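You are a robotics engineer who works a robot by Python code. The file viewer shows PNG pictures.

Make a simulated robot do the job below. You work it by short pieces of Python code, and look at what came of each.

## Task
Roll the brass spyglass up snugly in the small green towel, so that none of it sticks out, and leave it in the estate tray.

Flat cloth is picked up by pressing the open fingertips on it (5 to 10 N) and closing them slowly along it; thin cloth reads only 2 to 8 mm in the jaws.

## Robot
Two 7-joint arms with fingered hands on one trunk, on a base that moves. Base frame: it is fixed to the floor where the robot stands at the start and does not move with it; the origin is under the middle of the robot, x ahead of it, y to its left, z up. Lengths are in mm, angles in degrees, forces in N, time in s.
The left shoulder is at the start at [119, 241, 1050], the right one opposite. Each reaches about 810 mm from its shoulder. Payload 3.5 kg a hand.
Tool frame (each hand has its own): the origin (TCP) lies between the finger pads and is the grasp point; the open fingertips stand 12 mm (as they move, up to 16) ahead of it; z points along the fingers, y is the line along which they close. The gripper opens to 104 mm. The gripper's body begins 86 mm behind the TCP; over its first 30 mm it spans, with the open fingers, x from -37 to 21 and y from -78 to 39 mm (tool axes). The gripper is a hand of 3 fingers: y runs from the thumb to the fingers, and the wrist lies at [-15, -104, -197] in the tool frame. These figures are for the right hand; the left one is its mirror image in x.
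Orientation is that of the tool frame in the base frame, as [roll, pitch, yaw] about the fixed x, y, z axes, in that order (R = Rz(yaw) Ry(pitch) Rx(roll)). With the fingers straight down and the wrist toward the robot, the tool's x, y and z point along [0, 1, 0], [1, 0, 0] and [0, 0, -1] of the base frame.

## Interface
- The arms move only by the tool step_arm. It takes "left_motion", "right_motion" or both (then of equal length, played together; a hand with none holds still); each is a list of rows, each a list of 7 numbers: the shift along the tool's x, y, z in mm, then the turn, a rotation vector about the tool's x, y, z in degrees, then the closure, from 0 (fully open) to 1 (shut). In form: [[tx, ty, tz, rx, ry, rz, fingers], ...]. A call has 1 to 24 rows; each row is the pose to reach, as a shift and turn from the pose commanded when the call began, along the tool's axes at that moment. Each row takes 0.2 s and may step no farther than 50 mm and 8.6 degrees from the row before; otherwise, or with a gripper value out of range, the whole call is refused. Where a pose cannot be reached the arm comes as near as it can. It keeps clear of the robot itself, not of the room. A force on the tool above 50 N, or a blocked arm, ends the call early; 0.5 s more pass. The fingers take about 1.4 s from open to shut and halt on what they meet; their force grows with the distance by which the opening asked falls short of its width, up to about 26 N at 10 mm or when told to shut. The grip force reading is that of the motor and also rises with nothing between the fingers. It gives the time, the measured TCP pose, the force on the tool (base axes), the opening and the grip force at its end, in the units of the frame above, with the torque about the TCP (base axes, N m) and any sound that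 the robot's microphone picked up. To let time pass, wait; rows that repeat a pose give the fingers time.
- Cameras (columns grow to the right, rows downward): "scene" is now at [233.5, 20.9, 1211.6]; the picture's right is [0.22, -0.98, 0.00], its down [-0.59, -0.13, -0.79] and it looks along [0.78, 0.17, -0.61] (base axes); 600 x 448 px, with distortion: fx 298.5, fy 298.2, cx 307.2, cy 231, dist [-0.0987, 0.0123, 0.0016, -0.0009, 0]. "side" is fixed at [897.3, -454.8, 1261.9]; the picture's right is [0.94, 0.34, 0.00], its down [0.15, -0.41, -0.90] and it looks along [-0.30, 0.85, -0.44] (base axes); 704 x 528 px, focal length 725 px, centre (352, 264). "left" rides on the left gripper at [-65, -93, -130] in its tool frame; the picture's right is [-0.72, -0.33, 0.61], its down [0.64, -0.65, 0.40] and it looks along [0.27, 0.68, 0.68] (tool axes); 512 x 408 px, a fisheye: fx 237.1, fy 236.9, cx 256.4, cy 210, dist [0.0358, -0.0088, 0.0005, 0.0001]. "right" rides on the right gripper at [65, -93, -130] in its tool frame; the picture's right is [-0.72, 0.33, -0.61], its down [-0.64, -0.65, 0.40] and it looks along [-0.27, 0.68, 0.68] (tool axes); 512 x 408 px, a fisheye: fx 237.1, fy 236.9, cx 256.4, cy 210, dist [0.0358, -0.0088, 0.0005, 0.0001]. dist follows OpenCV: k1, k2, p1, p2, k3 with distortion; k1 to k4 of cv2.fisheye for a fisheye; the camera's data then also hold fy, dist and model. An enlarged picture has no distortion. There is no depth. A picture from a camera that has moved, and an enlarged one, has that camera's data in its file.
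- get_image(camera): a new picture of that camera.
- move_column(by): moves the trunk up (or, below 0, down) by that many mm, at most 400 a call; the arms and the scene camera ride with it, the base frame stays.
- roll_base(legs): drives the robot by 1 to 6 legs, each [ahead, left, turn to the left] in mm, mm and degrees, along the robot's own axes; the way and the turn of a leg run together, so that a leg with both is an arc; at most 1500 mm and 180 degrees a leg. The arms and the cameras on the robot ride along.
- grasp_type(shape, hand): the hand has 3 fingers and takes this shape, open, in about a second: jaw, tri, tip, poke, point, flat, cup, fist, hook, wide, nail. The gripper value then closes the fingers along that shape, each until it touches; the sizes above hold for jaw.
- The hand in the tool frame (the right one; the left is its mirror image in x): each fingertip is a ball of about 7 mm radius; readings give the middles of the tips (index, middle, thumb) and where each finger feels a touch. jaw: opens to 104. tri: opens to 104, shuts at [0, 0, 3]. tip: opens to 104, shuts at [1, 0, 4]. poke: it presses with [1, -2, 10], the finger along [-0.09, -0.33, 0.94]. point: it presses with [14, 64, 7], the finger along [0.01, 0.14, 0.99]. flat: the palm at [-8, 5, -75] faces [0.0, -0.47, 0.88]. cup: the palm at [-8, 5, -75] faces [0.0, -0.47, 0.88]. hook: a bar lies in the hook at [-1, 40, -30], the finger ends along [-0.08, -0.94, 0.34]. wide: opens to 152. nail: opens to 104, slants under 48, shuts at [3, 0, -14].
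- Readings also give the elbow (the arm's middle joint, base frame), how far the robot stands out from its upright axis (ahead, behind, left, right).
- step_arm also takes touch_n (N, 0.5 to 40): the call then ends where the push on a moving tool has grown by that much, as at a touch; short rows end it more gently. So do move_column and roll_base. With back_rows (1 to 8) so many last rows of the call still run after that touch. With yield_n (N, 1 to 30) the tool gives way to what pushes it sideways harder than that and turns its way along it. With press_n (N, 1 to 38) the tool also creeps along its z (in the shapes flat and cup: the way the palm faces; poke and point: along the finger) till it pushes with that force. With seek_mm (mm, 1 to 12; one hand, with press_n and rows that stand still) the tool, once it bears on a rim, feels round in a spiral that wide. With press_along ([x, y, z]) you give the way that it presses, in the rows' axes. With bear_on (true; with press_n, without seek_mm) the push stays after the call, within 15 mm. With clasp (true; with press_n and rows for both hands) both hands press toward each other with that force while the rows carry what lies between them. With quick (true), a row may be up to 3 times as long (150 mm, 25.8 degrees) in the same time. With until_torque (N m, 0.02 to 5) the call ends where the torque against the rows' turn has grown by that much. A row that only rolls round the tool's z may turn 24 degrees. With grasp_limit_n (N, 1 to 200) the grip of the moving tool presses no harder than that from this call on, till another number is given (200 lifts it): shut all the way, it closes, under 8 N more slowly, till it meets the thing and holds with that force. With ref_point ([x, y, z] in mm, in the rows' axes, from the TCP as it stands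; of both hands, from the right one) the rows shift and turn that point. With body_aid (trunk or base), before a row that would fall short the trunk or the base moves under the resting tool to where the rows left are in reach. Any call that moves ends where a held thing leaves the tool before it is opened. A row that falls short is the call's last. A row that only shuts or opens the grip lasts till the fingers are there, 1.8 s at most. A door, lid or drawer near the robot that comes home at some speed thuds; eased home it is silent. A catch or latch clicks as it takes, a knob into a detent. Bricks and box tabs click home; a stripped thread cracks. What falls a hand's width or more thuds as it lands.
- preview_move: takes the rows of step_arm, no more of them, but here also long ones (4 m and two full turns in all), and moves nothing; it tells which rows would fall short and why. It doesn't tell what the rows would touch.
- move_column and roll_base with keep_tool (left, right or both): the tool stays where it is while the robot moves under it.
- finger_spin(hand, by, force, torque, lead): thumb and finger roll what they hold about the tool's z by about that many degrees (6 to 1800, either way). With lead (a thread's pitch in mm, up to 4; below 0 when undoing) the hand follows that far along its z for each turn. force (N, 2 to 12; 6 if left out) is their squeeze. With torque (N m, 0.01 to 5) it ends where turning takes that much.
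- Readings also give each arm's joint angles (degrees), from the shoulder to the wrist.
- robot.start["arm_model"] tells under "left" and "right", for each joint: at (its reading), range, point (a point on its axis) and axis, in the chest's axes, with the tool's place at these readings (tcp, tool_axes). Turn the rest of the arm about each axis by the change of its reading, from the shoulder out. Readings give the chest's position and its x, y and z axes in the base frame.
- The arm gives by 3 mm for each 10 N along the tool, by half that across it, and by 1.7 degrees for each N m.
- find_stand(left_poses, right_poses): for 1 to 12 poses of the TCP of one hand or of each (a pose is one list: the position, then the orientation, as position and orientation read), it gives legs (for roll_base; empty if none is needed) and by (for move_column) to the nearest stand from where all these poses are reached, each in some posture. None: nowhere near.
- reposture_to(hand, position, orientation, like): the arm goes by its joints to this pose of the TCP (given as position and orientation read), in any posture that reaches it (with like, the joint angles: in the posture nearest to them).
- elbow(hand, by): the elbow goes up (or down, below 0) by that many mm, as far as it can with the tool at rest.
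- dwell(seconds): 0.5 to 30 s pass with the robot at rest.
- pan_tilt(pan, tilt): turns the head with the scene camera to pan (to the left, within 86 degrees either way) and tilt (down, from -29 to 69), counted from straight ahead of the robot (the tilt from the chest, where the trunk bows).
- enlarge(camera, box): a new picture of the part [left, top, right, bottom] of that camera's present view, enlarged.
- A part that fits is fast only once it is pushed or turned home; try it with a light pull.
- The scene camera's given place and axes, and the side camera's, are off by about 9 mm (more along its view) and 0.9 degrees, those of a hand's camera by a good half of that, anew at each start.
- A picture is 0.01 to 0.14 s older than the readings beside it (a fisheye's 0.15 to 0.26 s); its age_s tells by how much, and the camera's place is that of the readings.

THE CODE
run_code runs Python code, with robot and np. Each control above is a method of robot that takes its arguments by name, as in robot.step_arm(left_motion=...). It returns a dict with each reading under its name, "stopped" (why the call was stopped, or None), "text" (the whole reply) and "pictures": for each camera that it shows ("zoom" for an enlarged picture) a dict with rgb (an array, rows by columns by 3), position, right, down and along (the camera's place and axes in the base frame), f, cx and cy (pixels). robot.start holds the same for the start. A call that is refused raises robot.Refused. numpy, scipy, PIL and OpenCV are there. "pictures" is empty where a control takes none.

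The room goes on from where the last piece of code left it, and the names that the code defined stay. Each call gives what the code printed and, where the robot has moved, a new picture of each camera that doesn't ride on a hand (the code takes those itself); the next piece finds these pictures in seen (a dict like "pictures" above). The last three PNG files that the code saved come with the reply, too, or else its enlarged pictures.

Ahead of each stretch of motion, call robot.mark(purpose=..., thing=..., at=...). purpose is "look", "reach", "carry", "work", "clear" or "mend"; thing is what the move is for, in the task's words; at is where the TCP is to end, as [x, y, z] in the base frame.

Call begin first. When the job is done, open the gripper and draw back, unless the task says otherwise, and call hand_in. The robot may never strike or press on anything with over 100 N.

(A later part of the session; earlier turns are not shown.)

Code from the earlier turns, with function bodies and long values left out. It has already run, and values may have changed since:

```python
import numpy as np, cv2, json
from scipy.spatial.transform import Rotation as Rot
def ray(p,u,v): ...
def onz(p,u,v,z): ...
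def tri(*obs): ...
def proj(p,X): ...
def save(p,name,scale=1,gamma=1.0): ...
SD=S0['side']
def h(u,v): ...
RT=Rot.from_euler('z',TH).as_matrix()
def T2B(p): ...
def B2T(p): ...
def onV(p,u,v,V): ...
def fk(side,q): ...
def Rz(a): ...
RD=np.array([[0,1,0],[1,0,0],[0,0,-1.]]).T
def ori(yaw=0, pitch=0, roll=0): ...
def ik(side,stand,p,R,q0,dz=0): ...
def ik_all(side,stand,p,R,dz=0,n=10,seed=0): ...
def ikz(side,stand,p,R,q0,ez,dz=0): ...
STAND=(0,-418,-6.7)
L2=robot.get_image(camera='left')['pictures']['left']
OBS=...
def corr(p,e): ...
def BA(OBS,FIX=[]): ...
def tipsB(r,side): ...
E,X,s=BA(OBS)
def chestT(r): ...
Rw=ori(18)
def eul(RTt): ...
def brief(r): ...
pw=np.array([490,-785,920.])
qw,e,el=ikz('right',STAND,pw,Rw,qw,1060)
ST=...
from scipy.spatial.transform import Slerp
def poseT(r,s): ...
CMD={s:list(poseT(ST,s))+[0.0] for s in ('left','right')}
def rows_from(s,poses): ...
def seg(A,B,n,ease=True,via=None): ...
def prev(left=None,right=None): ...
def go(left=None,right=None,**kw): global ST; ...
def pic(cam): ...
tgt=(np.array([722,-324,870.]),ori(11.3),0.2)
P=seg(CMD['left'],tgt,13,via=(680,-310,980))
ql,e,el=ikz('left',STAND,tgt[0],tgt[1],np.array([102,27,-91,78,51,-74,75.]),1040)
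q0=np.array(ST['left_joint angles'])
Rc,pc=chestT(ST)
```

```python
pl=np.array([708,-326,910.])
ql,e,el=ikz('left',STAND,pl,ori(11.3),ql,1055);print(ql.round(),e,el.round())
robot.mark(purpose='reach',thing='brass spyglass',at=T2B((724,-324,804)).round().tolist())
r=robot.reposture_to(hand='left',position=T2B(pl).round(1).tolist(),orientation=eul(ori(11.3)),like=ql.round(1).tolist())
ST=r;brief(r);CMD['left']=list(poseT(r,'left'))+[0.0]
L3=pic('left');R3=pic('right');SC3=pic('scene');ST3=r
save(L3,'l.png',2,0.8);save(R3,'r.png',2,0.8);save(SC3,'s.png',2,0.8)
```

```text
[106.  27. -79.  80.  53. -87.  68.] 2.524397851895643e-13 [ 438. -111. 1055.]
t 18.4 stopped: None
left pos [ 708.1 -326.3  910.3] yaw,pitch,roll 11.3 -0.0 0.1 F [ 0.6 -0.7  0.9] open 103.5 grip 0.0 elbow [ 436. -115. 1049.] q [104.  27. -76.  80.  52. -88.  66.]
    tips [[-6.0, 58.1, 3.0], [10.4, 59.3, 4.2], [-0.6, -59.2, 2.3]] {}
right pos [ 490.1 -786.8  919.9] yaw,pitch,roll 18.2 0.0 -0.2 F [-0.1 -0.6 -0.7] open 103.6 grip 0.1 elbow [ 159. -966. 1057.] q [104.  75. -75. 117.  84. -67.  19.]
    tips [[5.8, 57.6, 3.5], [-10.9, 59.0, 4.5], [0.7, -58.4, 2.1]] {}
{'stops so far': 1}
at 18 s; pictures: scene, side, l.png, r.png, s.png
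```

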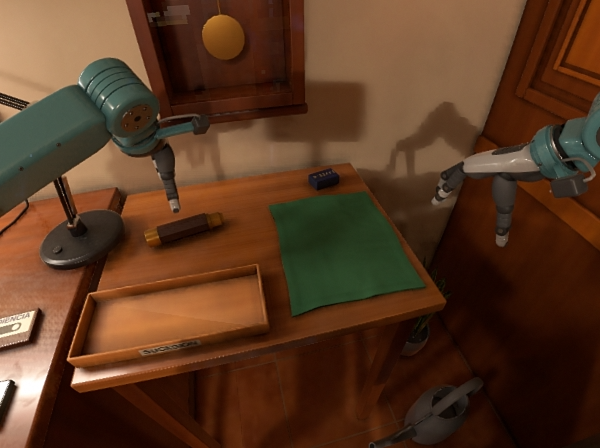

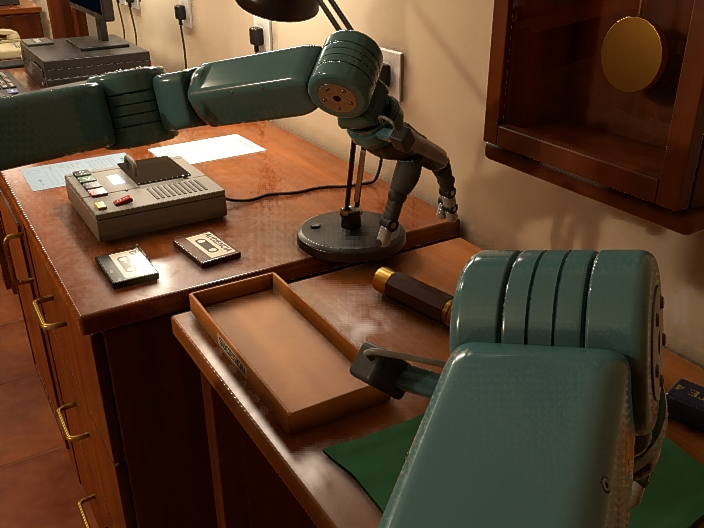

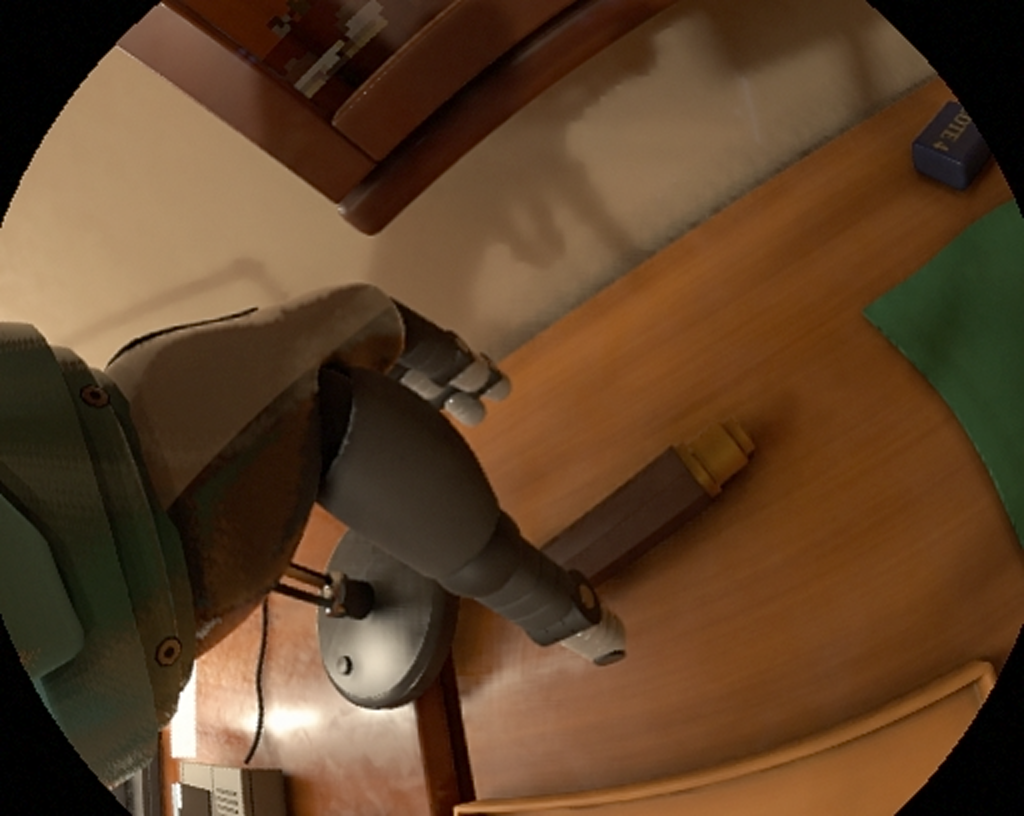

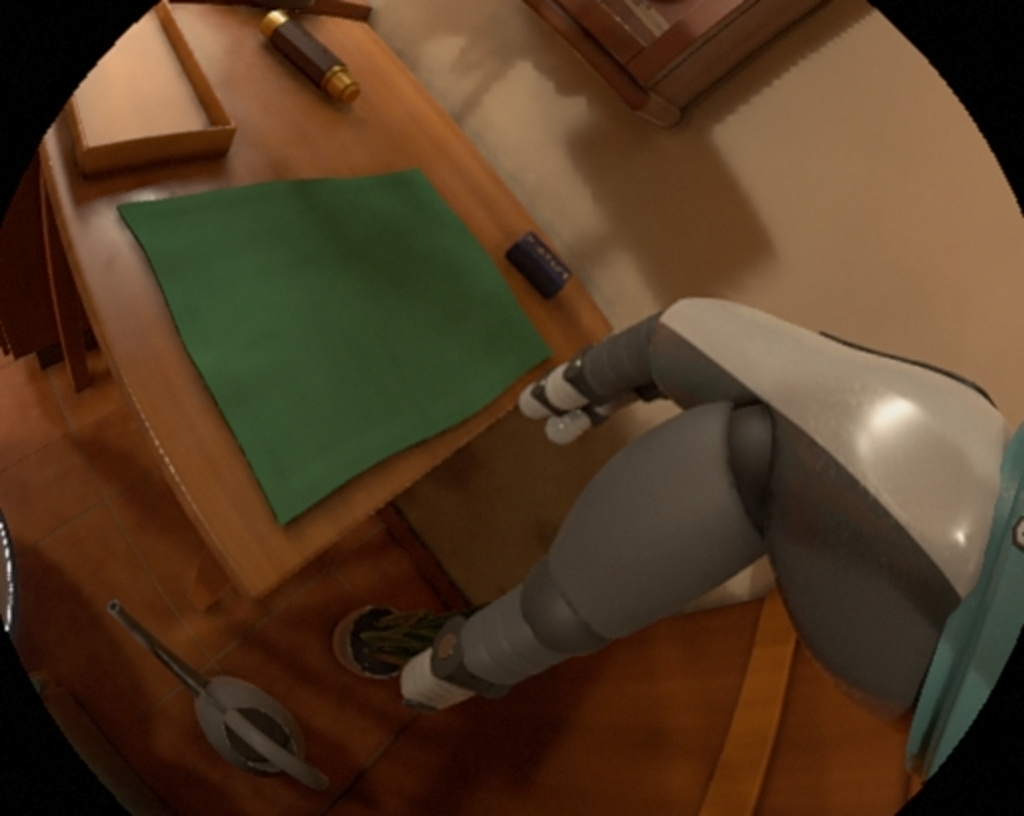

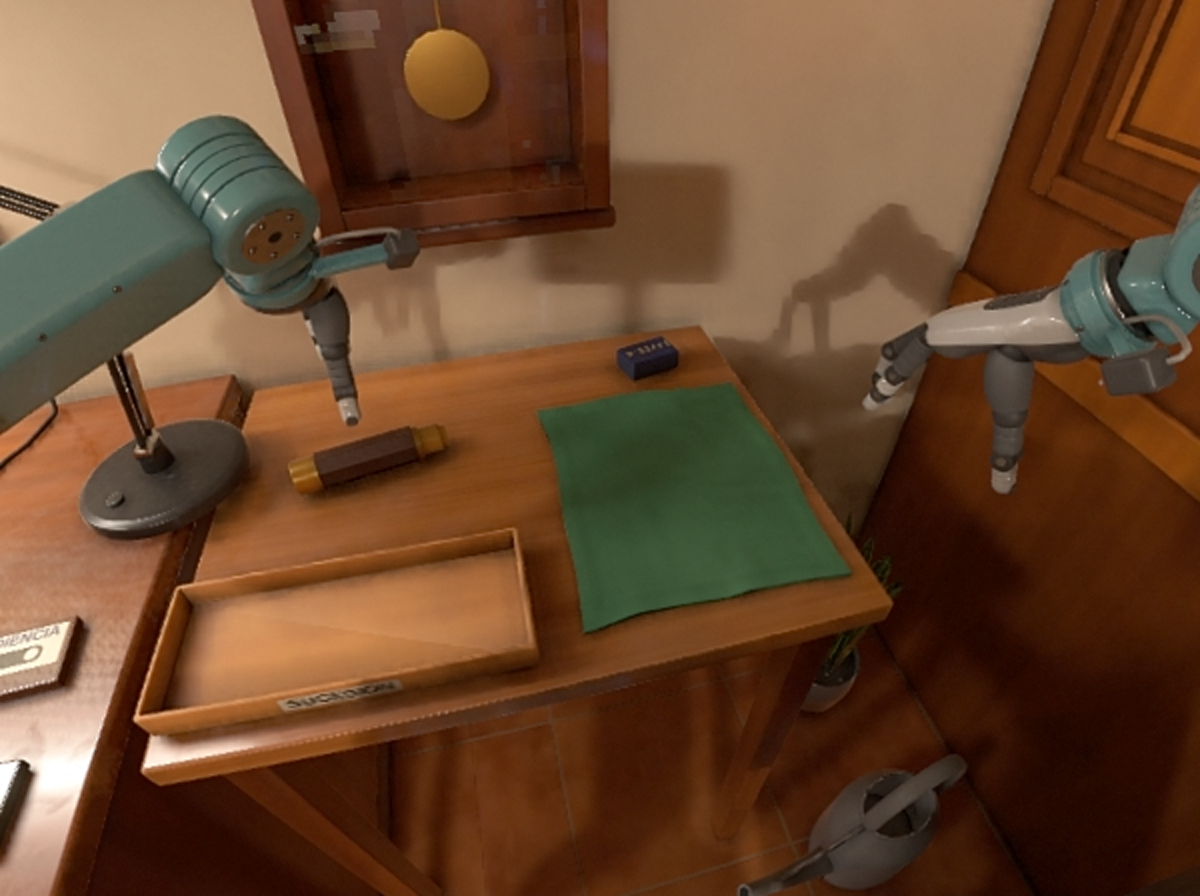

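```python
zl=robot.enlarge(camera='left',box=[260,190,400,310])['pictures']['zoom']
save(zl,'zl.png',1.5,0.7)
OBS['twFL']+=[('left',L3,*h(864,312)),('right',R3,*h(419,169))]
OBS['twNL']+=[('right',R3,*h(117,206))]
OBS['twFR']+=[('right',R3,*h(552,355))]
OBS['twNR']+=[('right',R3,*h(282,526))]
OBS['trFR']+=[('left',L3,*h(990,660)),('right',R3,*h(236,127))]
OBS['trFL']+=[('left',L3,*h(454,806))]
OBS['trNR']+=[('right',R3,*h(78,150))]
OBS['tbNR']+=[('right',R3,*h(255,597))]
tl=tipsB(ST3,'left');tr=tipsB(ST3,'right')
FIX=[('scene',SC3,*h(349,412),tl[2],1.2),('scene',SC3,*h(1003,481),tr[2],1.2),('side',seen['side'],384,236,tl[2],1.5),
     ('right',R3,*h(537,402),tr[0],1.5),('right',R3,*h(563,425),tr[1],1.5),('right',R3,*h(426,680),tr[2],2.5),
     ('left',L3,*h(465,407),tl[1],1.5),('left',L3,*h(601,637),tl[2],2.5)]
E,X,s=BA(OBS,FIX)
print(np.sqrt(np.mean(s.fun**2)))
for k in E: print(k,E[k].round(2))
for k in X: print(k,B2T(X[k]).round(1))
for cam,p,u,v,P_,s_ in FIX: print(cam,(proj(corr(p,E[cam]),P_)[0]-[u,v]).round(1))
im=zl['rgb'].copy();im=(255*(im/255.)**0.6).astype(np.uint8)
for k in ['o1','o2','o3','o4','o5','o6','o7','o8']:
    q=proj(corr(zl,E['left']),X[k])[0];cv2.circle(im,tuple(int(round(x)) for x in q),2,(0,255,0),-1)
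save(im,'zl.png',1.5)
```

```text
0.756620929407535
scene [ -0.81   4.29 -10.17  -0.41  -0.42   0.04]
side [ 0.02  4.18 -4.74 -0.11  0.07  0.08]
right [ 0.33  0.38 11.91 -0.38  0.26  0.07]
left [-2.56  8.68 -1.08 -0.1   0.41  0.02]
twFL [ 775.3 -505.6  781.3]
twNL [ 475.1 -496.4  781.1]
twFR [ 768.1 -747.2  783.8]
twNR [ 471.8 -739.7  780.6]
trFR [ 581.7 -457.7  803.4]
trNR [ 458.9 -455.3  804.2]
trFL [ 586.8 -160.4  802.7]
trNL [ 463.6 -159.4  802.9]
tbNR [ 436.4 -761.8  775. ]
tbNL [ 438.9 -154.4  773.9]
tbFR [ 922.7 -760.   777.5]
o1 [ 744.7 -366.5  813.4]
o2 [ 725.1 -266.6  812.8]
o3 [ 729.4 -368.6  815. ]
o4 [ 710.  -270.7  814.7]
o5 [ 717.7 -370.6  805.3]
o6 [ 699.  -272.8  804.6]
o7 [ 717.3 -371.2  790.1]
o8 [ 698.3 -272.2  788.5]
lamp [ 745.2 -151.4 1069.4]
scene [1.5 0.3]
scene [ 0.4 -1.4]
side [-0.2  2. ]
right [0. 0.]
right [0.4 0.7]
right [ 1.7 -1.4]
left [ 1.6 -0.1]
left [-1.2 -1.7]
at 18 s; pictures: zl.png
```

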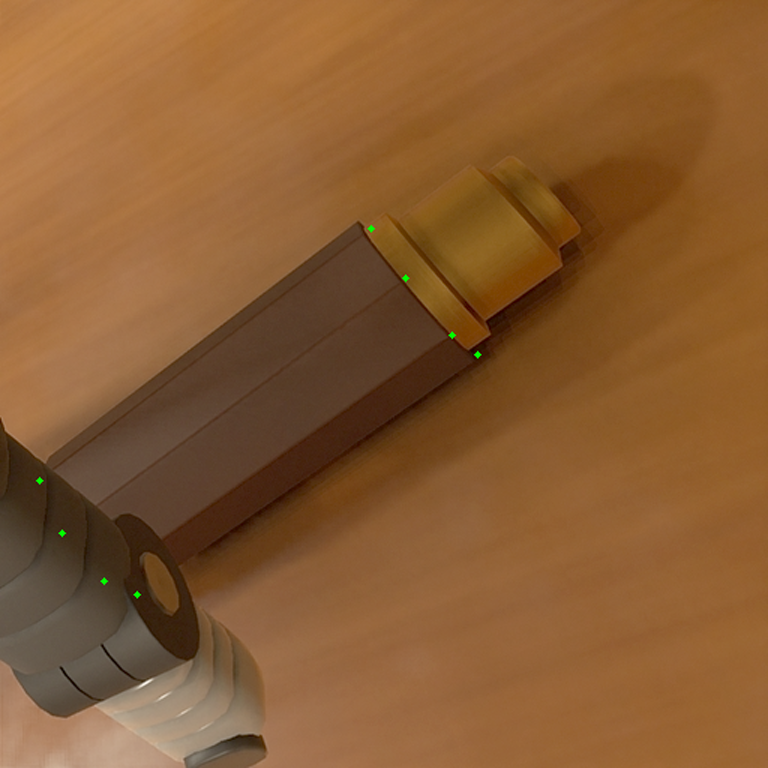

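```python
tgt=(np.array([728.,-323,801]),ori(11.2),0.28)
P=seg(CMD['left'],tgt,8,via=(728,-323,860))
if prev(left=P):
    r=go(left=P)
    if not r['stopped'] and abs(r['left_force'][2])<3:
        r=go(left=[(tgt[0],tgt[1],1.0)],grasp_limit_n=16)
        print(r['text'])
        L4=pic('left');save(L4,'l.png',2,0.8)
```

```text
every row is in reach
left fingertips at the last pose, as now bent (base frame): [[741.0, 411.0, 798.0], [727.0, 420.0, 797.0], [681.0, 310.0, 799.0]]
t 20.4 stopped: None
left pos [ 728.8 -322.5  800.5] yaw,pitch,roll 11.3 -0.0 0.0 F [0.  0.  0.2] open 70.7 grip 0.1 elbow [ 435. -120.  997.] q [ 94.  26. -80.  73.  44. -76.  68.]
    tips [[-5.7, 43.0, 4.2], [10.9, 44.6, 4.6], [0.2, -40.4, 2.8]] {}
right pos [ 490.2 -787.   920. ] yaw,pitch,roll 18.2 0.1 -0.2 F [0.9 0.5 0.7] open 103.6 grip 0.2 elbow [ 157. -969. 1057.] q [104.  75. -74. 117.  84. -67.  19.]
    tips [[5.8, 57.6, 3.5], [-10.9, 59.0, 4.5], [0.7, -58.4, 2.1]] {}
{'stops so far': 1}
t 22.7 stopped: None
left pos [ 728.8 -322.9  800.9] yaw,pitch,roll 11.3 -0.0 0.0 F [0.4 0.  0. ] open 32.1 grip 15.9 elbow [ 435. -120.  997.] q [ 94.  26. -80.  73.  44. -76.  68.]
    tips [[-5.0, 22.3, 4.2], [11.2, 22.4, 4.4], [0.0, -26.6, 2.3]] {'left_mean force': [-0.12, -0.24, 0.1], 'left_touch': [[-6.0, 17.9, 3.2], [10.6, 18.4, 4.2], [0.0, -21.8, 3.0]]}
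right pos [ 490.2 -787.   919.9] yaw,pitch,roll 18.2 0.1 -0.2 F [1.  0.5 0.4] open 103.6 grip 0.0 elbow [ 157. -969. 1057.] q [104.  75. -74. 117.  84. -67.  19.]
    tips [[5.8, 57.6, 3.5], [-10.9, 59.0, 4.5], [0.7, -58.4, 2.1]] {'right_mean force': [-0.07, 0.02, -0.04]}
{'stops so far': 1}
t: 22.7
left_position: [709.6, 363.2, 800.9]
left_orientation: [-180.0, 0.0, 152.3]
left_force: [0.2, 0.3, 0.0]
left_mean force: [-0.12, -0.24, 0.1]
left_torque: [-0.01, 0.01, -0.07]
left_opening: 32.1
left_grip_force: 15.9
left_shape: jaw
left_fingertips: [[-5.0, 22.3, 4.2], [11.2, 22.4, 4.4], [0.0, -26.6, 2.3]]
left_touch: [[-6.0, 17.9, 3.2], [10.6, 18.4, 4.2], [0.0, -21.8, 3.0]]
left_joint angles: [94.4, 25.9, -80.1, 73.2, 44.5, -76.0, 68.3]
left_elbow: [366.9, 262.7, 996.6]
right_position: [920.1, -114.3, 919.9]
right_orientation: [179.9, 0.2, 159.2]
right_force: [0.2, 1.1, 0.4]
right_mean force: [-0.07, 0.02, -0.04]
right_torque: [0.01, -0.02, 0.0]
right_opening: 103.6
right_grip_force: 0.0
right_shape: jaw
right_fingertips: [[5.8, 57.6, 3.5], [-10.9, 59.0, 4.5], [0.7, -58.4, 2.1]]
right_joint angles: [104.4, 75.0, -74.5, 117.0, 84.4, -67.2, 18.7]
right_elbow: [851.4, -487.7, 1056.9]
left joints allow a turn about the tool's z of: [90.0, -50.0]
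trunk travel left (down, up): [-150.0, 604.0]
robot x, y, heading: [324.5, -263.2, 44.3]
stands out: [771.0, 240.0, 417.0, 592.0]
chest position: [397.3, -196.4, 1054.7]
chest axes: [[0.688, 0.6701, -0.2787], [-0.6977, 0.7164, 0.0], [0.1997, 0.1944, 0.9604]]
head pan, tilt: [-8.0, 42.1]
stops so far: 1
at 23 s; pictures: scene, side, l.png
```

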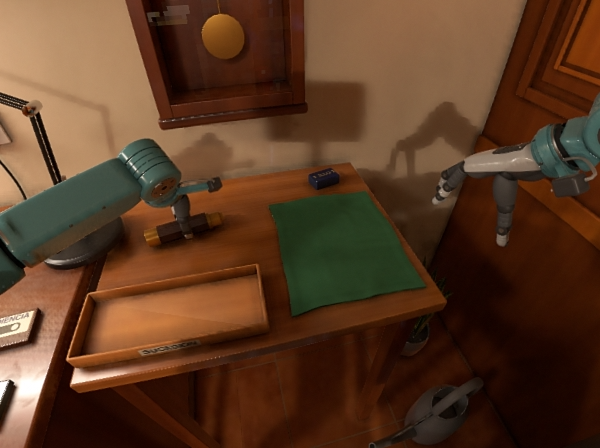

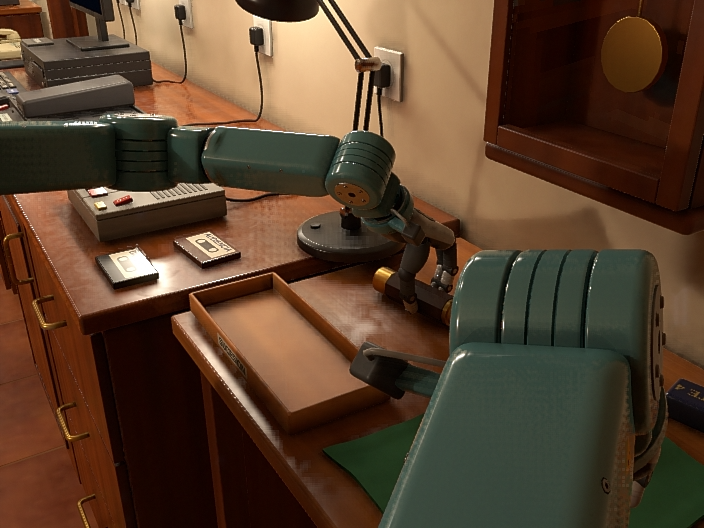

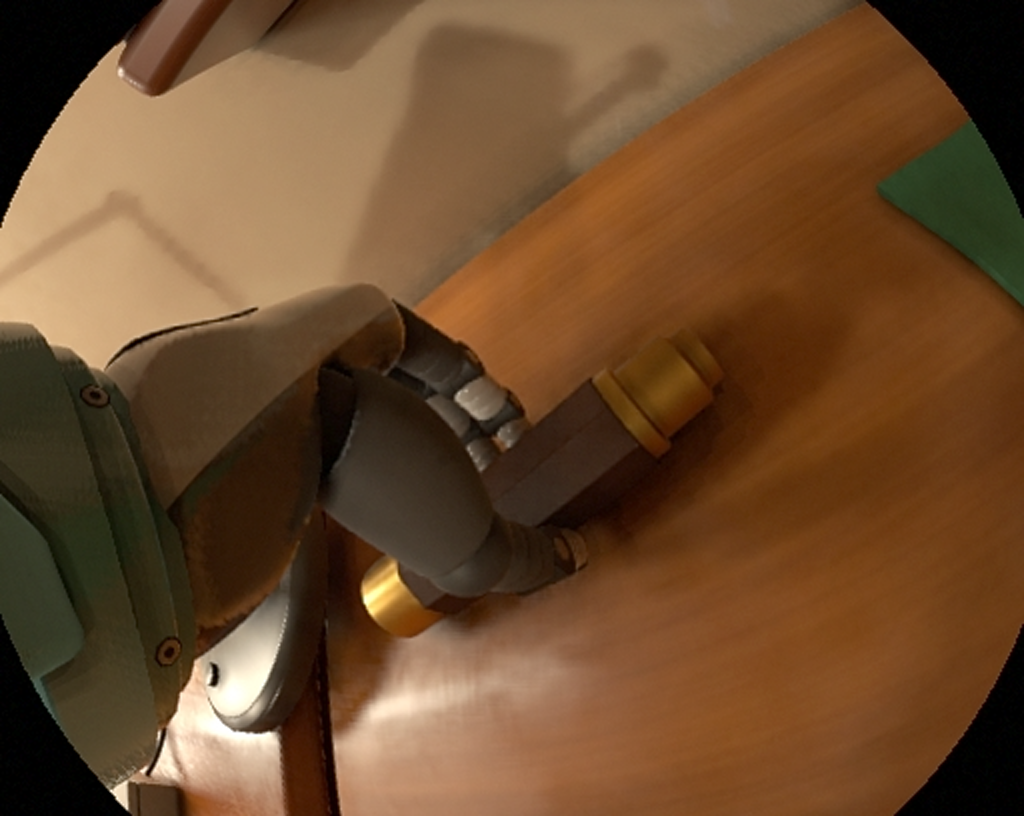

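```python
def topview(p,cam,z,U=(420,820),V=(-800,-440),res=2.0,grid=True,gamma=0.7):
    q=corr(p,E[cam])
    us=np.arange(U[1],U[0],-1/res);vs=np.arange(V[1],V[0],-1/res)
    UU,VV=np.meshgrid(us,vs,indexing='ij')
    Pn=np.stack([UU.ravel(),VV.ravel(),np.full(UU.size,float(z))],1)@RT.T
    Xc=Pn-q['position'];c_=np.stack([Xc@q['right'],Xc@q['down'],Xc@q['along']],1)
    if q.get('model')=='fisheye': uv=proj(q,Pn)
    else:
        x=c_[:,0]/c_[:,2];y=c_[:,1]/c_[:,2];k=q['dist'] if q.get('model')=='radial' else np.zeros(5);r2=x*x+y*y
        f_=1+k[0]*r2+k[1]*r2*r2
        uv=np.stack([q['f']*(x*f_+2*k[2]*x*y+k[3]*(r2+2*x*x))+q['cx'],q.get('fy',q['f'])*(y*f_+k[2]*(r2+2*y*y)+2*k[3]*x*y)+q['cy']],1)
    im=cv2.remap(p['rgb'],uv[:,0].reshape(UU.shape).astype(np.float32),uv[:,1].reshape(UU.shape).astype(np.float32),cv2.INTER_CUBIC)
    im=(255*(im/255.)**gamma).astype(np.uint8)
    if grid:
        ov=im.copy()
        for u in range(int(np.ceil(U[0]/50))*50,U[1],50):
            y=int((U[1]-u)*res);cv2.line(ov,(0,y),(im.shape[1],y),(255,255,255),1);cv2.putText(im,str(u),(2,y-2),0,0.45,(255,255,0),1)
        for v in range(int(np.ceil(V[0]/50))*50,V[1],50):
            x=int((V[1]-v)*res);cv2.line(ov,(x,0),(x,im.shape[0]),(255,255,255),1);cv2.putText(im,str(v),(x+2,12),0,0.45,(255,255,0),1)
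        im=cv2.addWeighted(im,0.75,ov,0.25,0)
    return im
save(np.hstack([topview(R3,'right',781),topview(SC3,'scene',781)]),'top.png')
put=(np.array([625.,-623,812]),ori(-1.5),1.0)
P=seg(CMD['left'],put,15,via=[(728,-330,885),(630,-615,890)])
prev(left=P)
```

```text
every row is in reach
left fingertips at the last pose, as now bent (base frame): [[896.0, 107.0, 808.0], [883.0, 118.0, 808.0], [860.0, 73.0, 809.0]]
at 23 s; pictures: scene, side, top.png
```

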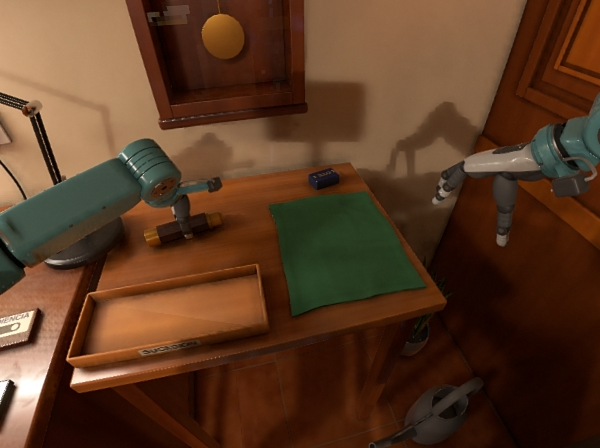

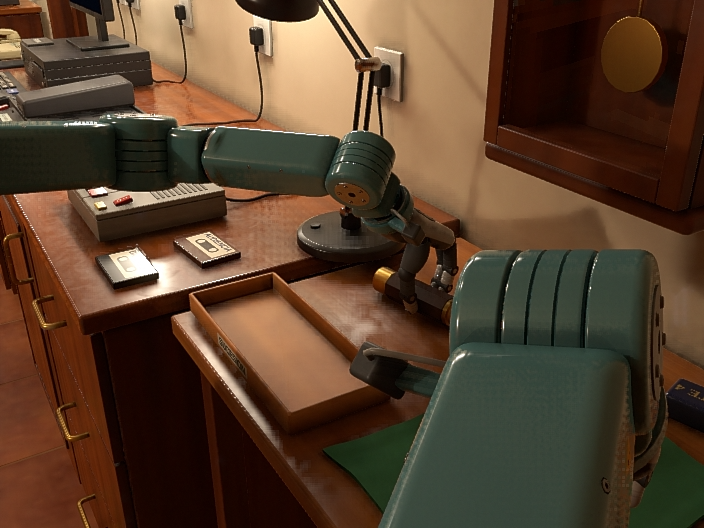

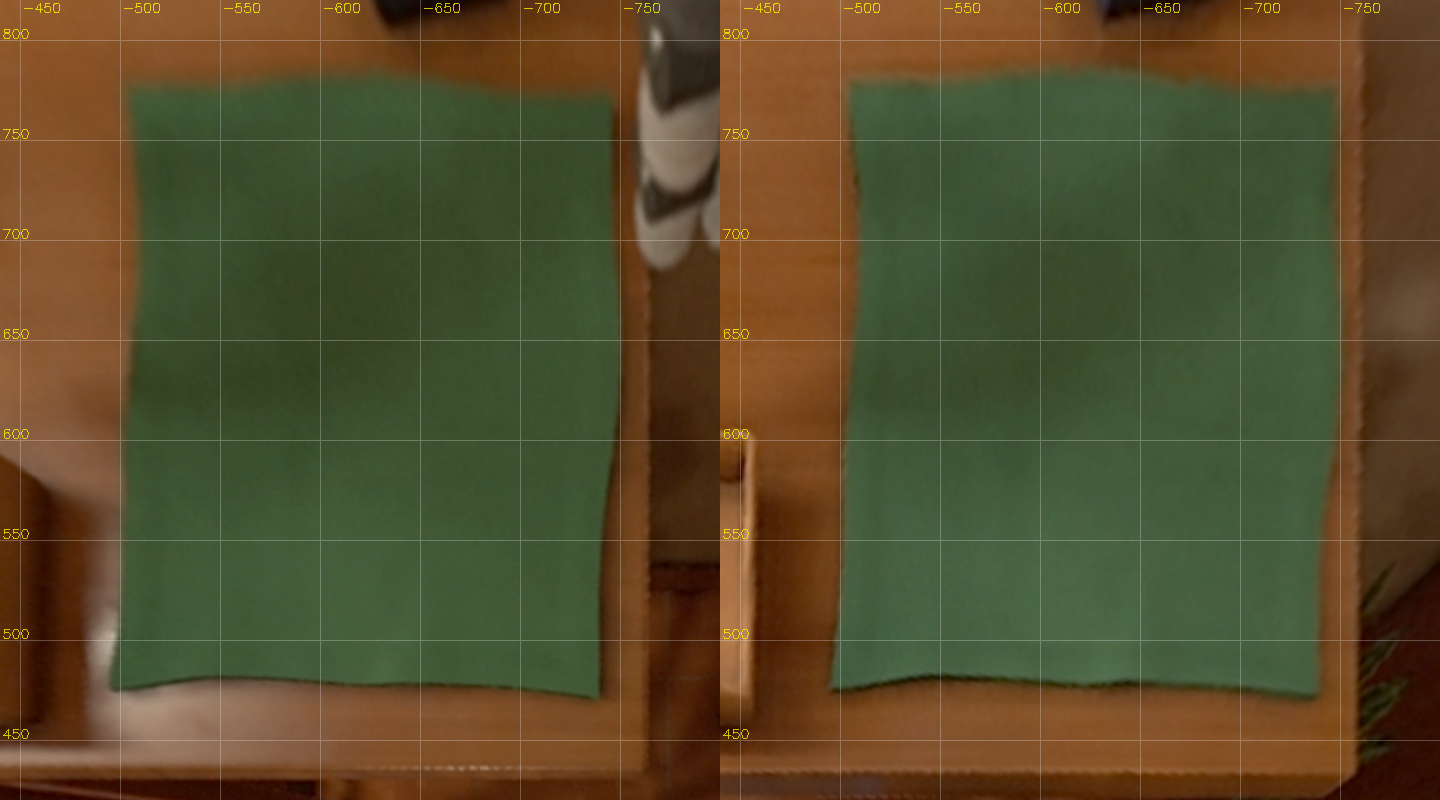

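```python
put=(np.array([627.,-624,813]),ori(-1.5),1.0)
P=seg(CMD['left'],put,16,via=[(728,-330,885),(630,-615,890)])
robot.mark(purpose='carry',thing='brass spyglass',at=T2B((627,-624,804)).round().tolist())
r=go(left=P)
print(r.get('left_touch'),r['left_torque'])
if not r['stopped'] and r['left_opening']>28:
    P=seg(CMD['left'],(np.array([627.,-624,799]),put[1],1.0),6,ease=False)
    r=go(left=P,touch_n=3.0)
R5=pic('right');L5=pic('left');save(R5,'r.png',2,0.8);save(L5,'l.png',2,0.8)
```

```text
t 26.4 stopped: None
left pos [ 625.9 -624.2  812.5] yaw,pitch,roll -1.6 0.1 -0.1 F [ 0.4 -0.6 -1.6] open 31.5 grip 15.7 elbow [ 402. -354. 1019.] q [ 99. -19. -87.  44.  46. -76.  73.]
    tips [[-5.0, 22.3, 4.2], [11.2, 22.4, 4.4], [0.0, -26.6, 2.3]] {'left_touch': [[-6.3, 16.4, 3.8], [10.6, 16.4, 3.8], [-0.5, -22.3, 3.2]]}
right pos [ 490.3 -787.1  919.9] yaw,pitch,roll 18.2 0.1 -0.2 F [ 0.8  0.8 -0.3] open 103.6 grip 0.2 elbow [ 157. -969. 1057.] q [104.  75. -74. 117.  84. -67.  19.]
    tips [[5.8, 57.6, 3.5], [-10.9, 59.0, 4.5], [0.7, -58.4, 2.1]] {}
{'stops so far': 1}
[[-6.3, 16.4, 3.8], [10.6, 16.4, 3.8], [-0.5, -22.3, 3.2]] [-0.04, 0.0, -0.01]
t 28.2 stopped: stopped in row 6 (left hand): the force on the tool changed by as much as was asked; the commanded pose now lies on the row's line, as far along as the tool got
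left pos [ 627.8 -623.1  805. ] yaw,pitch,roll -1.6 0.1 -0.1 F [ 0.6 -0.1  0.1] open 31.9 grip 16.1 elbow [ 400. -352. 1013.] q [ 98. -20. -87.  44.  46. -76.  73.]
    tips [[-6.0, 20.4, 4.1], [11.2, 22.4, 4.4], [0.0, -26.6, 2.3]] {'left_touch': [[-6.8, 17.0, 4.8], [10.7, 16.8, 3.8], [0.5, -22.2, 3.0]]}
right pos [ 490.1 -786.9  919.8] yaw,pitch,roll 18.2 0.1 -0.1 F [ 0.8 -0.2  0.3] open 103.6 grip 0.0 elbow [ 158. -969. 1053.] q [104.  75. -74. 117.  84. -67.  19.]
    tips [[5.8, 57.6, 3.5], [-10.9, 59.0, 4.5], [0.7, -58.4, 2.1]] {}
{'stops so far': 1, 'stopped in row 6 (left hand)': "the force on the tool changed by as much as was asked; the commanded pose now lies on the row's line, as far along as the tool got"}
at 28 s; pictures: scene, side, r.png, l.png
```

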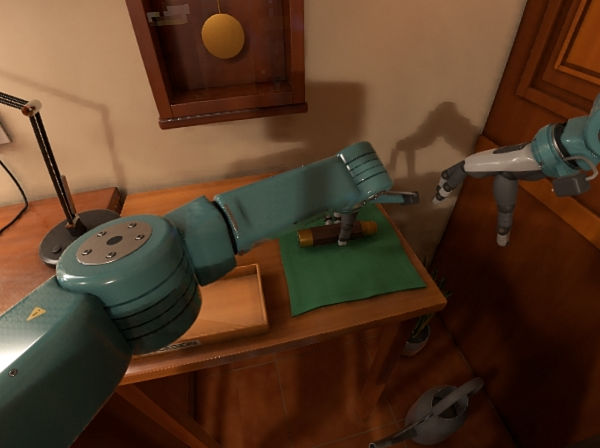

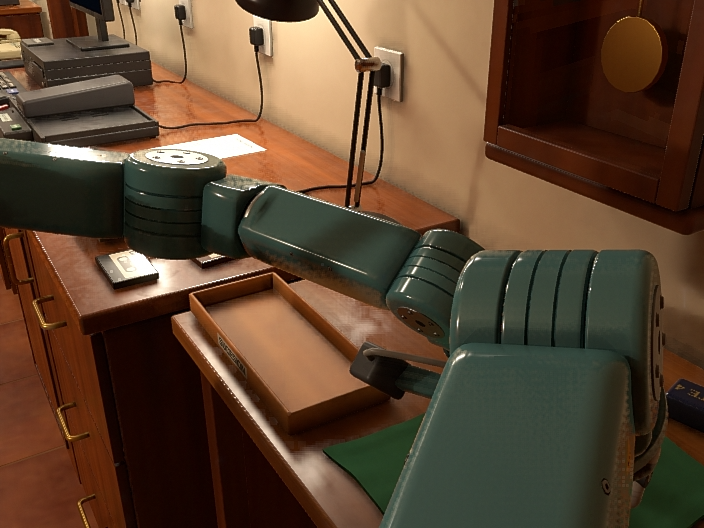

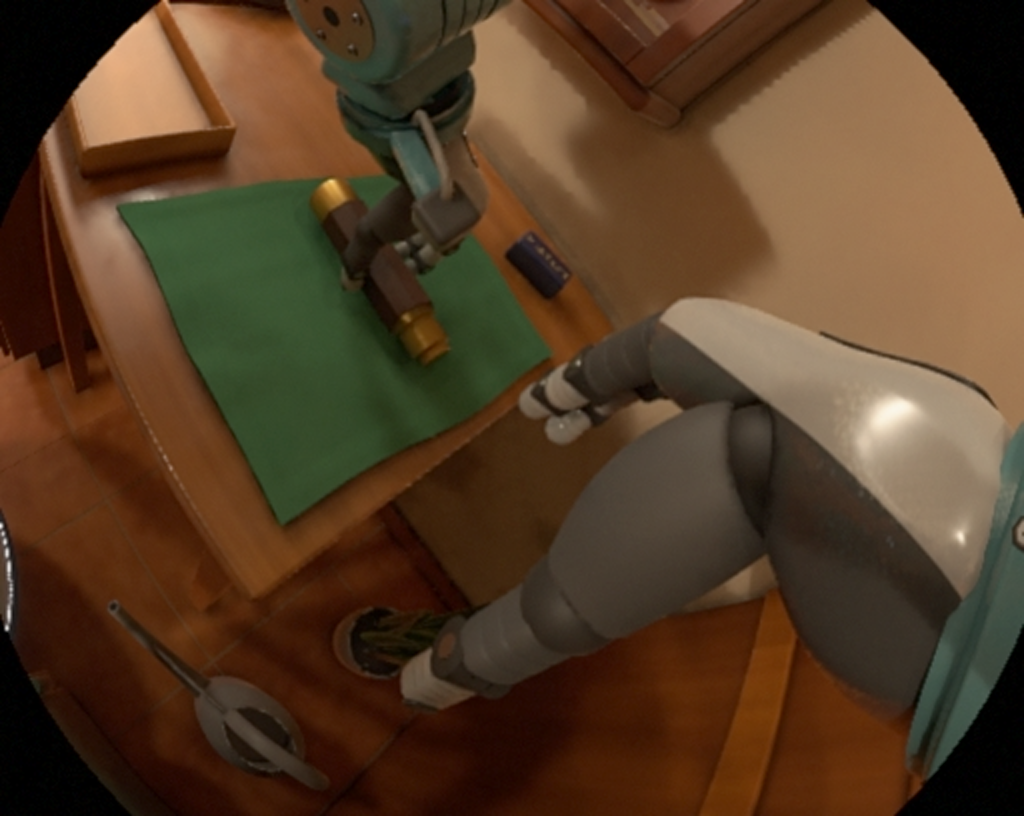

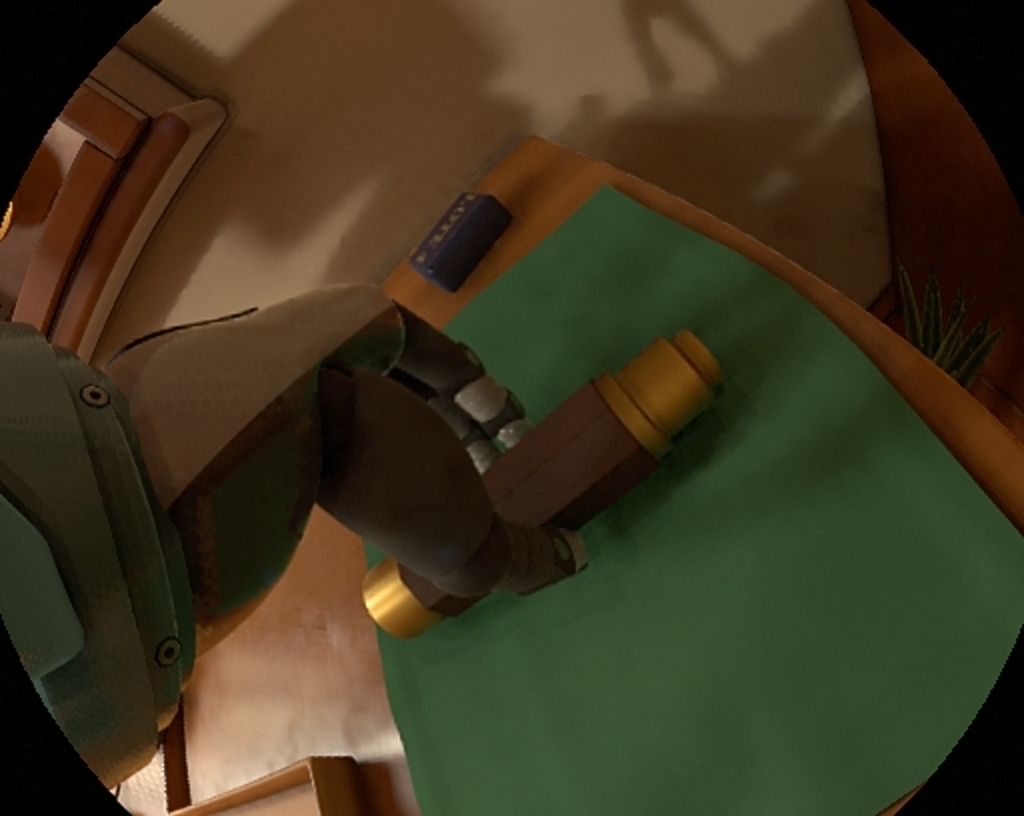

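```python
A=CMD['left']
gP=0.55
LPIN=(np.array([514.,-546,803]),ori(-18,2),gP)
RPIN=(np.array([510.,-697,803]),ori(18,2),gP)
opn=[(A[0],A[1],0.45)]
up=(A[0]+[0,0,45],A[1],0.45)
PL=opn*2+seg((A[0],A[1],0.45),LPIN,14,via=[A[0]+[0,0,105],(520,-535,900)])
Rr=CMD['right']
PR=[(Rr[0],Rr[1],0.0)]*4+seg(Rr,RPIN,12,via=[(495,-785,870),(508,-705,860)])
KP=np.array([[65,-93,-130],[-15,-104,-197],[0,-50,-110],[0,20,-80],[0,30,0],[0,-30,0]],float)
for (p,R,g),(p2,R2_,g2) in zip(PL,PR):
    a_=p+(KP*[-1,1,1])@R.T;b_=p2+KP@R2_.T
    print(p.round(),p2.round(),np.linalg.norm(a_[:,None]-b_[None],axis=2).min().round())
prev(left=PL,right=PR)
```

```text
[ 628. -623.  805.] [ 490. -787.  920.] 95.0
[ 628. -623.  805.] [ 490. -787.  920.] 95.0
[ 627. -623.  818.] [ 490. -787.  920.] 99.0
[ 625. -621.  832.] [ 490. -787.  920.] 107.0
[ 620. -617.  847.] [ 491. -786.  912.] 107.0
[ 612. -611.  861.] [ 492. -783.  904.] 111.0
[ 602. -602.  871.] [ 494. -778.  894.] 120.0
[ 588. -592.  878.] [ 496. -769.  884.] 132.0
[ 573. -580.  880.] [ 498. -758.  874.] 126.0
[ 558. -569.  876.] [ 501. -744.  864.] 116.0
[ 544. -560.  868.] [ 504. -731.  854.] 107.0
[ 533. -552.  857.] [ 506. -719.  843.] 100.0
[ 524. -548.  843.] [ 508. -709.  832.] 95.0
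[ 518. -545.  829.] [ 509. -703.  821.] 91.0
[ 515. -545.  815.] [ 510. -699.  811.] 89.0
[ 514. -546.  803.] [ 510. -697.  803.] 88.0
every row is in reach
left fingertips at the last pose, as now bent (base frame): [[769.0, 61.0, 799.0], [760.0, 76.0, 799.0], [725.0, 40.0, 798.0]]
right fingertips at the last pose, as now bent (base frame): [[876.0, 15.0, 802.0], [892.0, 10.0, 802.0], [840.0, -96.0, 799.0]]
at 28 s; pictures: scene, side
```

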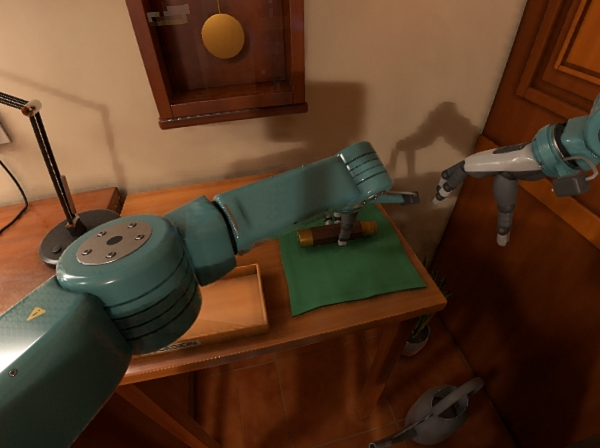

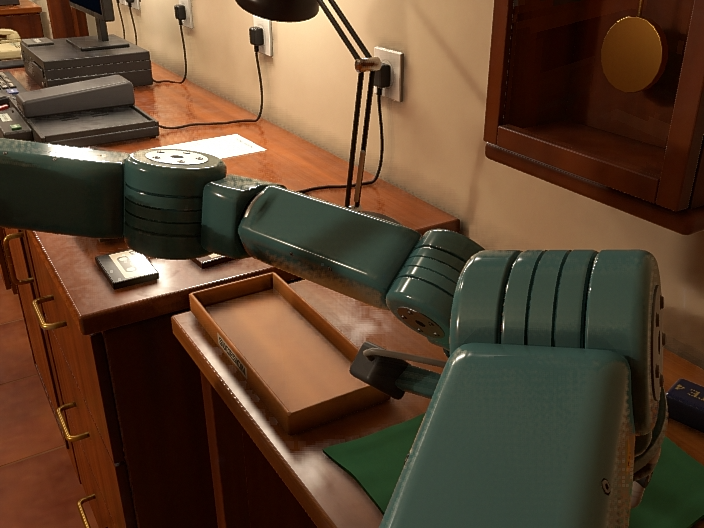

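```python
robot.mark(purpose='reach',thing='near edge of the small green towel',at=T2B((514,-546,793)).round().tolist())
r=go(left=PL,right=PR)
R6=pic('right');L6=pic('left');SC6=pic('scene');ST6=r
for s_ in ('left','right'): print(s_,(tipsB(r,s_)@RT).round(1))
save(R6,'r.png',2,0.8);save(L6,'l.png',2,0.8)
save(np.hstack([topview(L6,'left',782,U=(420,700)),topview(R6,'right',782,U=(420,700))]),'top.png')
```

```text
t 32.9 stopped: None
left pos [ 514.1 -545.3  802.3] yaw,pitch,roll -17.9 1.9 -0.2 F [ 0.1  0.8 -0.2] open 47.7 grip 0.1 elbow [ 443. -222. 1008.] q [ 98.   8. -92. 103.  43. -85.  87.]
    tips [[-5.5, 30.6, 4.3], [10.9, 30.8, 4.8], [-0.1, -31.8, 3.2]] {}
right pos [ 511.2 -693.3  804.1] yaw,pitch,roll 18.2 1.7 -0.1 F [-1.1  0.1 -0.8] open 46.9 grip 0.1 elbow [ 220. -945. 1006.] q [ 90.  62. -81. 122.  56. -58.  41.]
    tips [[6.5, 30.4, 4.4], [-12.0, 30.6, 3.8], [0.2, -31.0, 3.6]] {}
{'stops so far': 1}
left [[ 541.7 -560.   799. ]
 [ 546.9 -544.4  798.5]
 [ 483.9 -535.6  798. ]]
right [[ 538.2 -677.6  800.6]
 [ 544.1 -695.1  801.2]
 [ 481.8 -702.7  799.6]]
at 33 s; pictures: scene, side, r.png, l.png, top.png
```

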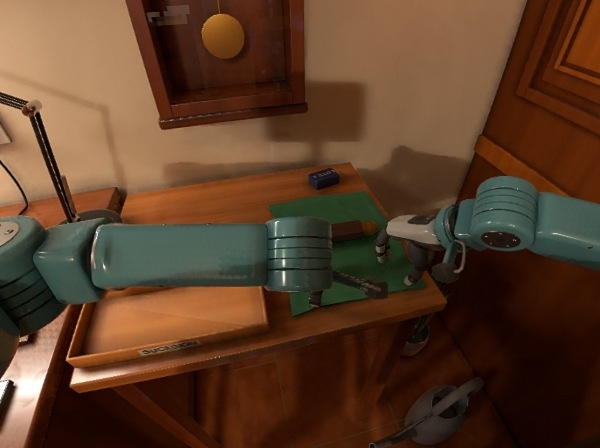

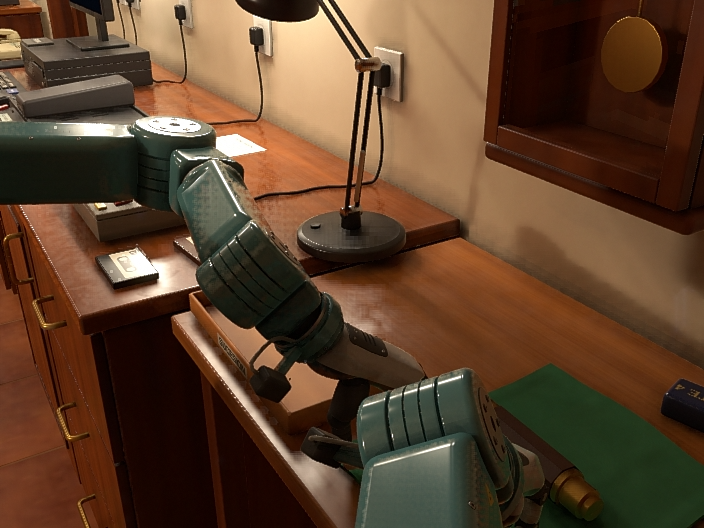

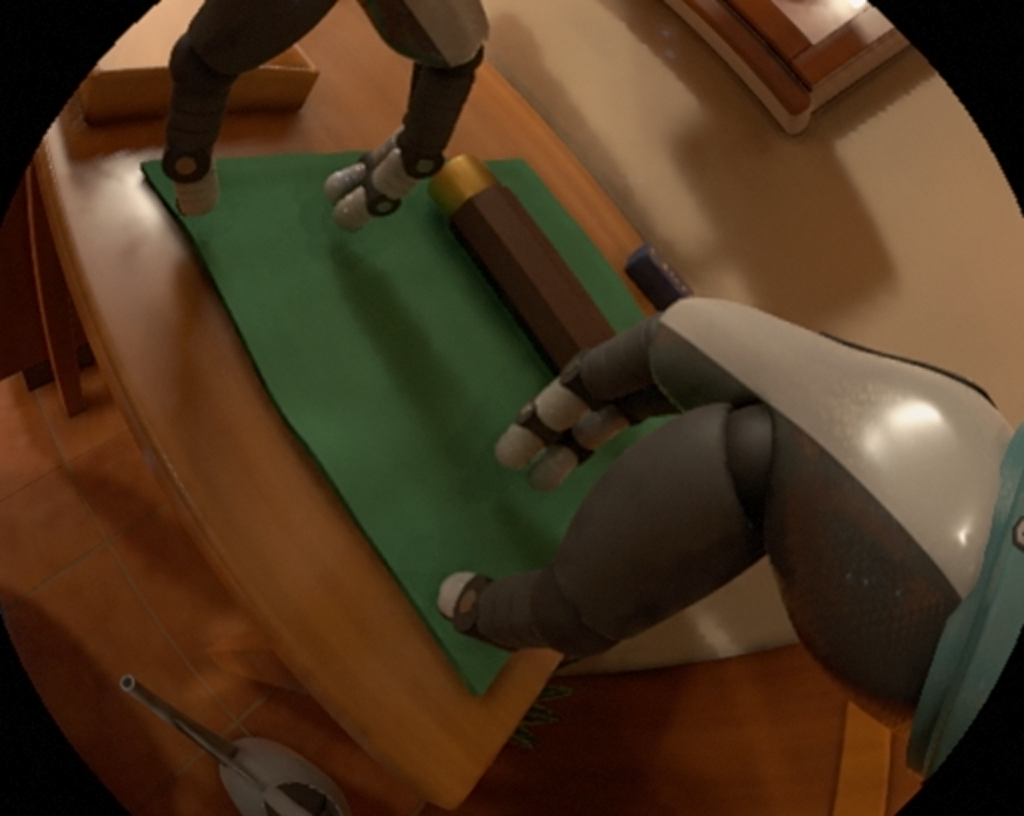

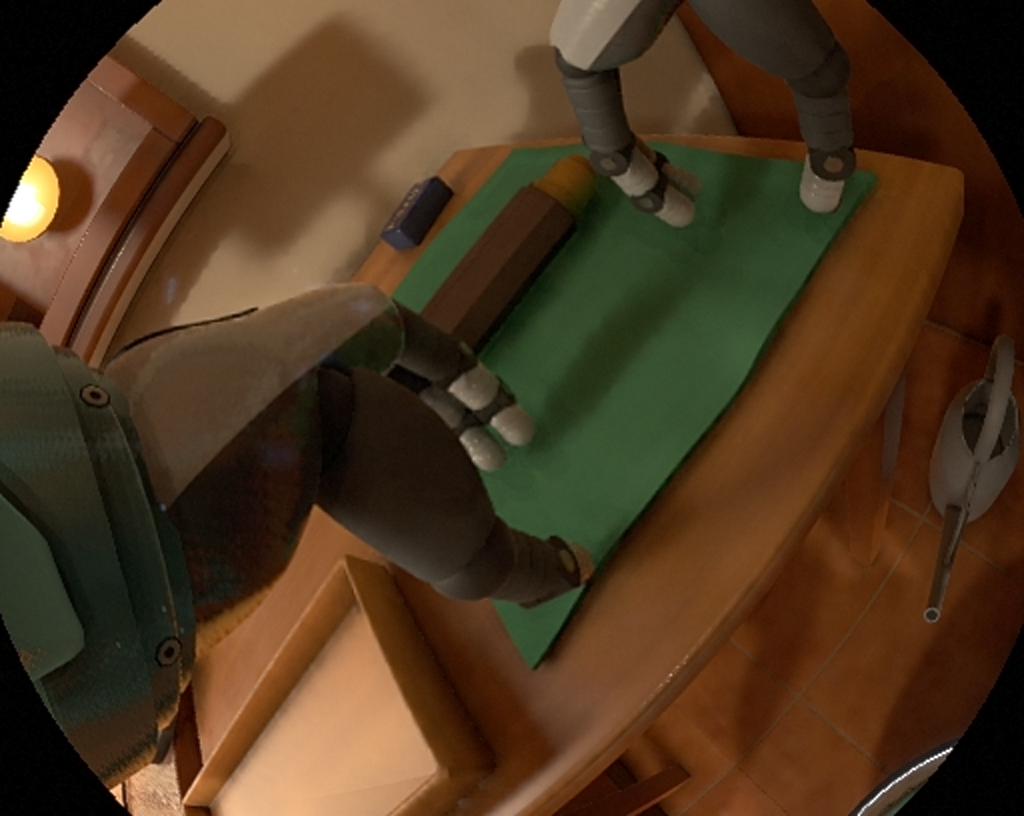

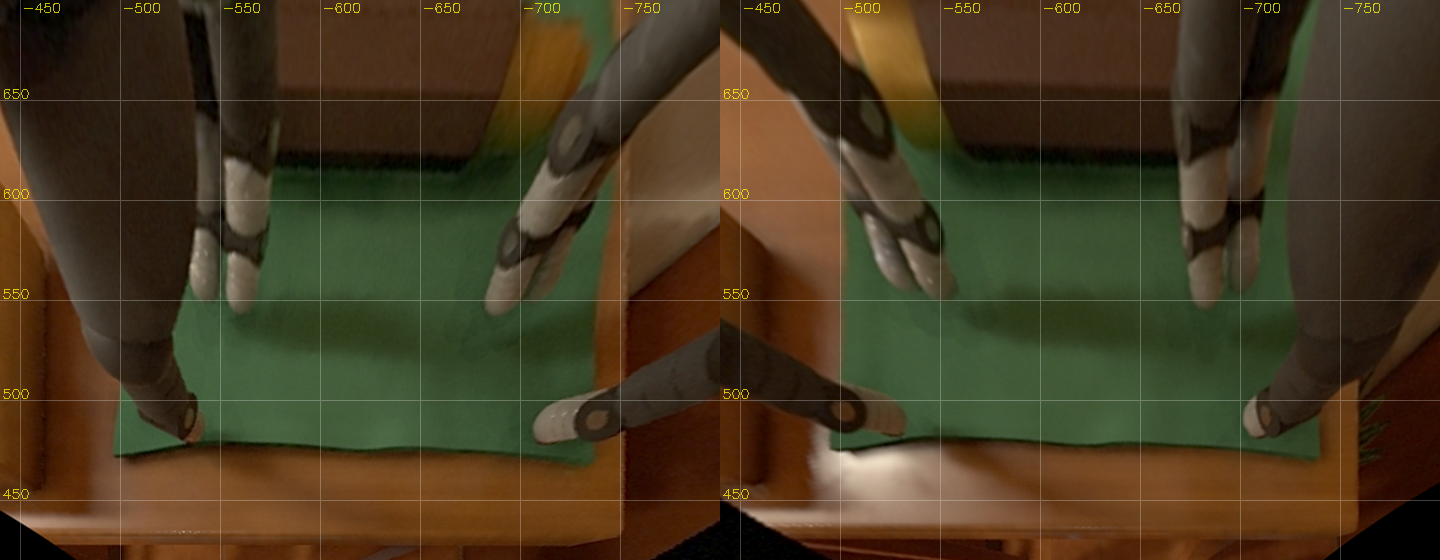

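```python
LP2=(np.array([516.,-546,794]),ori(-18,2),gP)
RP2=(np.array([511.,-696,794]),ori(18,2),gP)
PL=seg(CMD['left'],LP2,3)+[LP2]*5
PR=seg(CMD['right'],RP2,3)+[RP2]*5
r=go(left=PL,right=PR,press_n=7,grasp_limit_n=200)
for s_ in ('left','right'): print(s_,(tipsB(r,s_)@RT).round(1))
R7=pic('right');L7=pic('left')
save(R7,'r.png',2,0.8);save(L7,'l.png',2,0.8)
```

```text
t 35.0 stopped: None
left pos [ 514.7 -546.2  794.5] yaw,pitch,roll -18.0 1.6 -0.3 F [-1.6  0.   6. ] open 47.8 grip 0.1 elbow [ 442. -220. 1000.] q [ 98.   8. -93. 102.  42. -84.  86.]
    tips [[-5.5, 30.6, 4.3], [10.9, 30.8, 4.8], [-0.1, -31.8, 3.2]] {'left_mean force': [-1.16, -1.1, 8.03]}
right pos [ 510.4 -693.   795.3] yaw,pitch,roll 18.2 1.8 -0.2 F [-0.8 -1.1  7.6] open 46.4 grip 0.1 elbow [ 219. -943. 1002.] q [ 88.  62. -82. 121.  55. -57.  41.]
    tips [[6.5, 30.4, 4.4], [-10.4, 29.3, 4.4], [0.1, -32.8, 2.5]] {'right_mean force': [0.18, -1.04, 8.73]}
{'stops so far': 1}
left [[ 542.2 -560.9  791.1]
 [ 547.5 -545.4  790.5]
 [ 484.6 -536.5  790.4]]
right [[ 537.4 -677.4  791.8]
 [ 541.6 -693.7  791.9]
 [ 479.3 -703.2  791.8]]
at 35 s; pictures: scene, side, r.png, l.png
```

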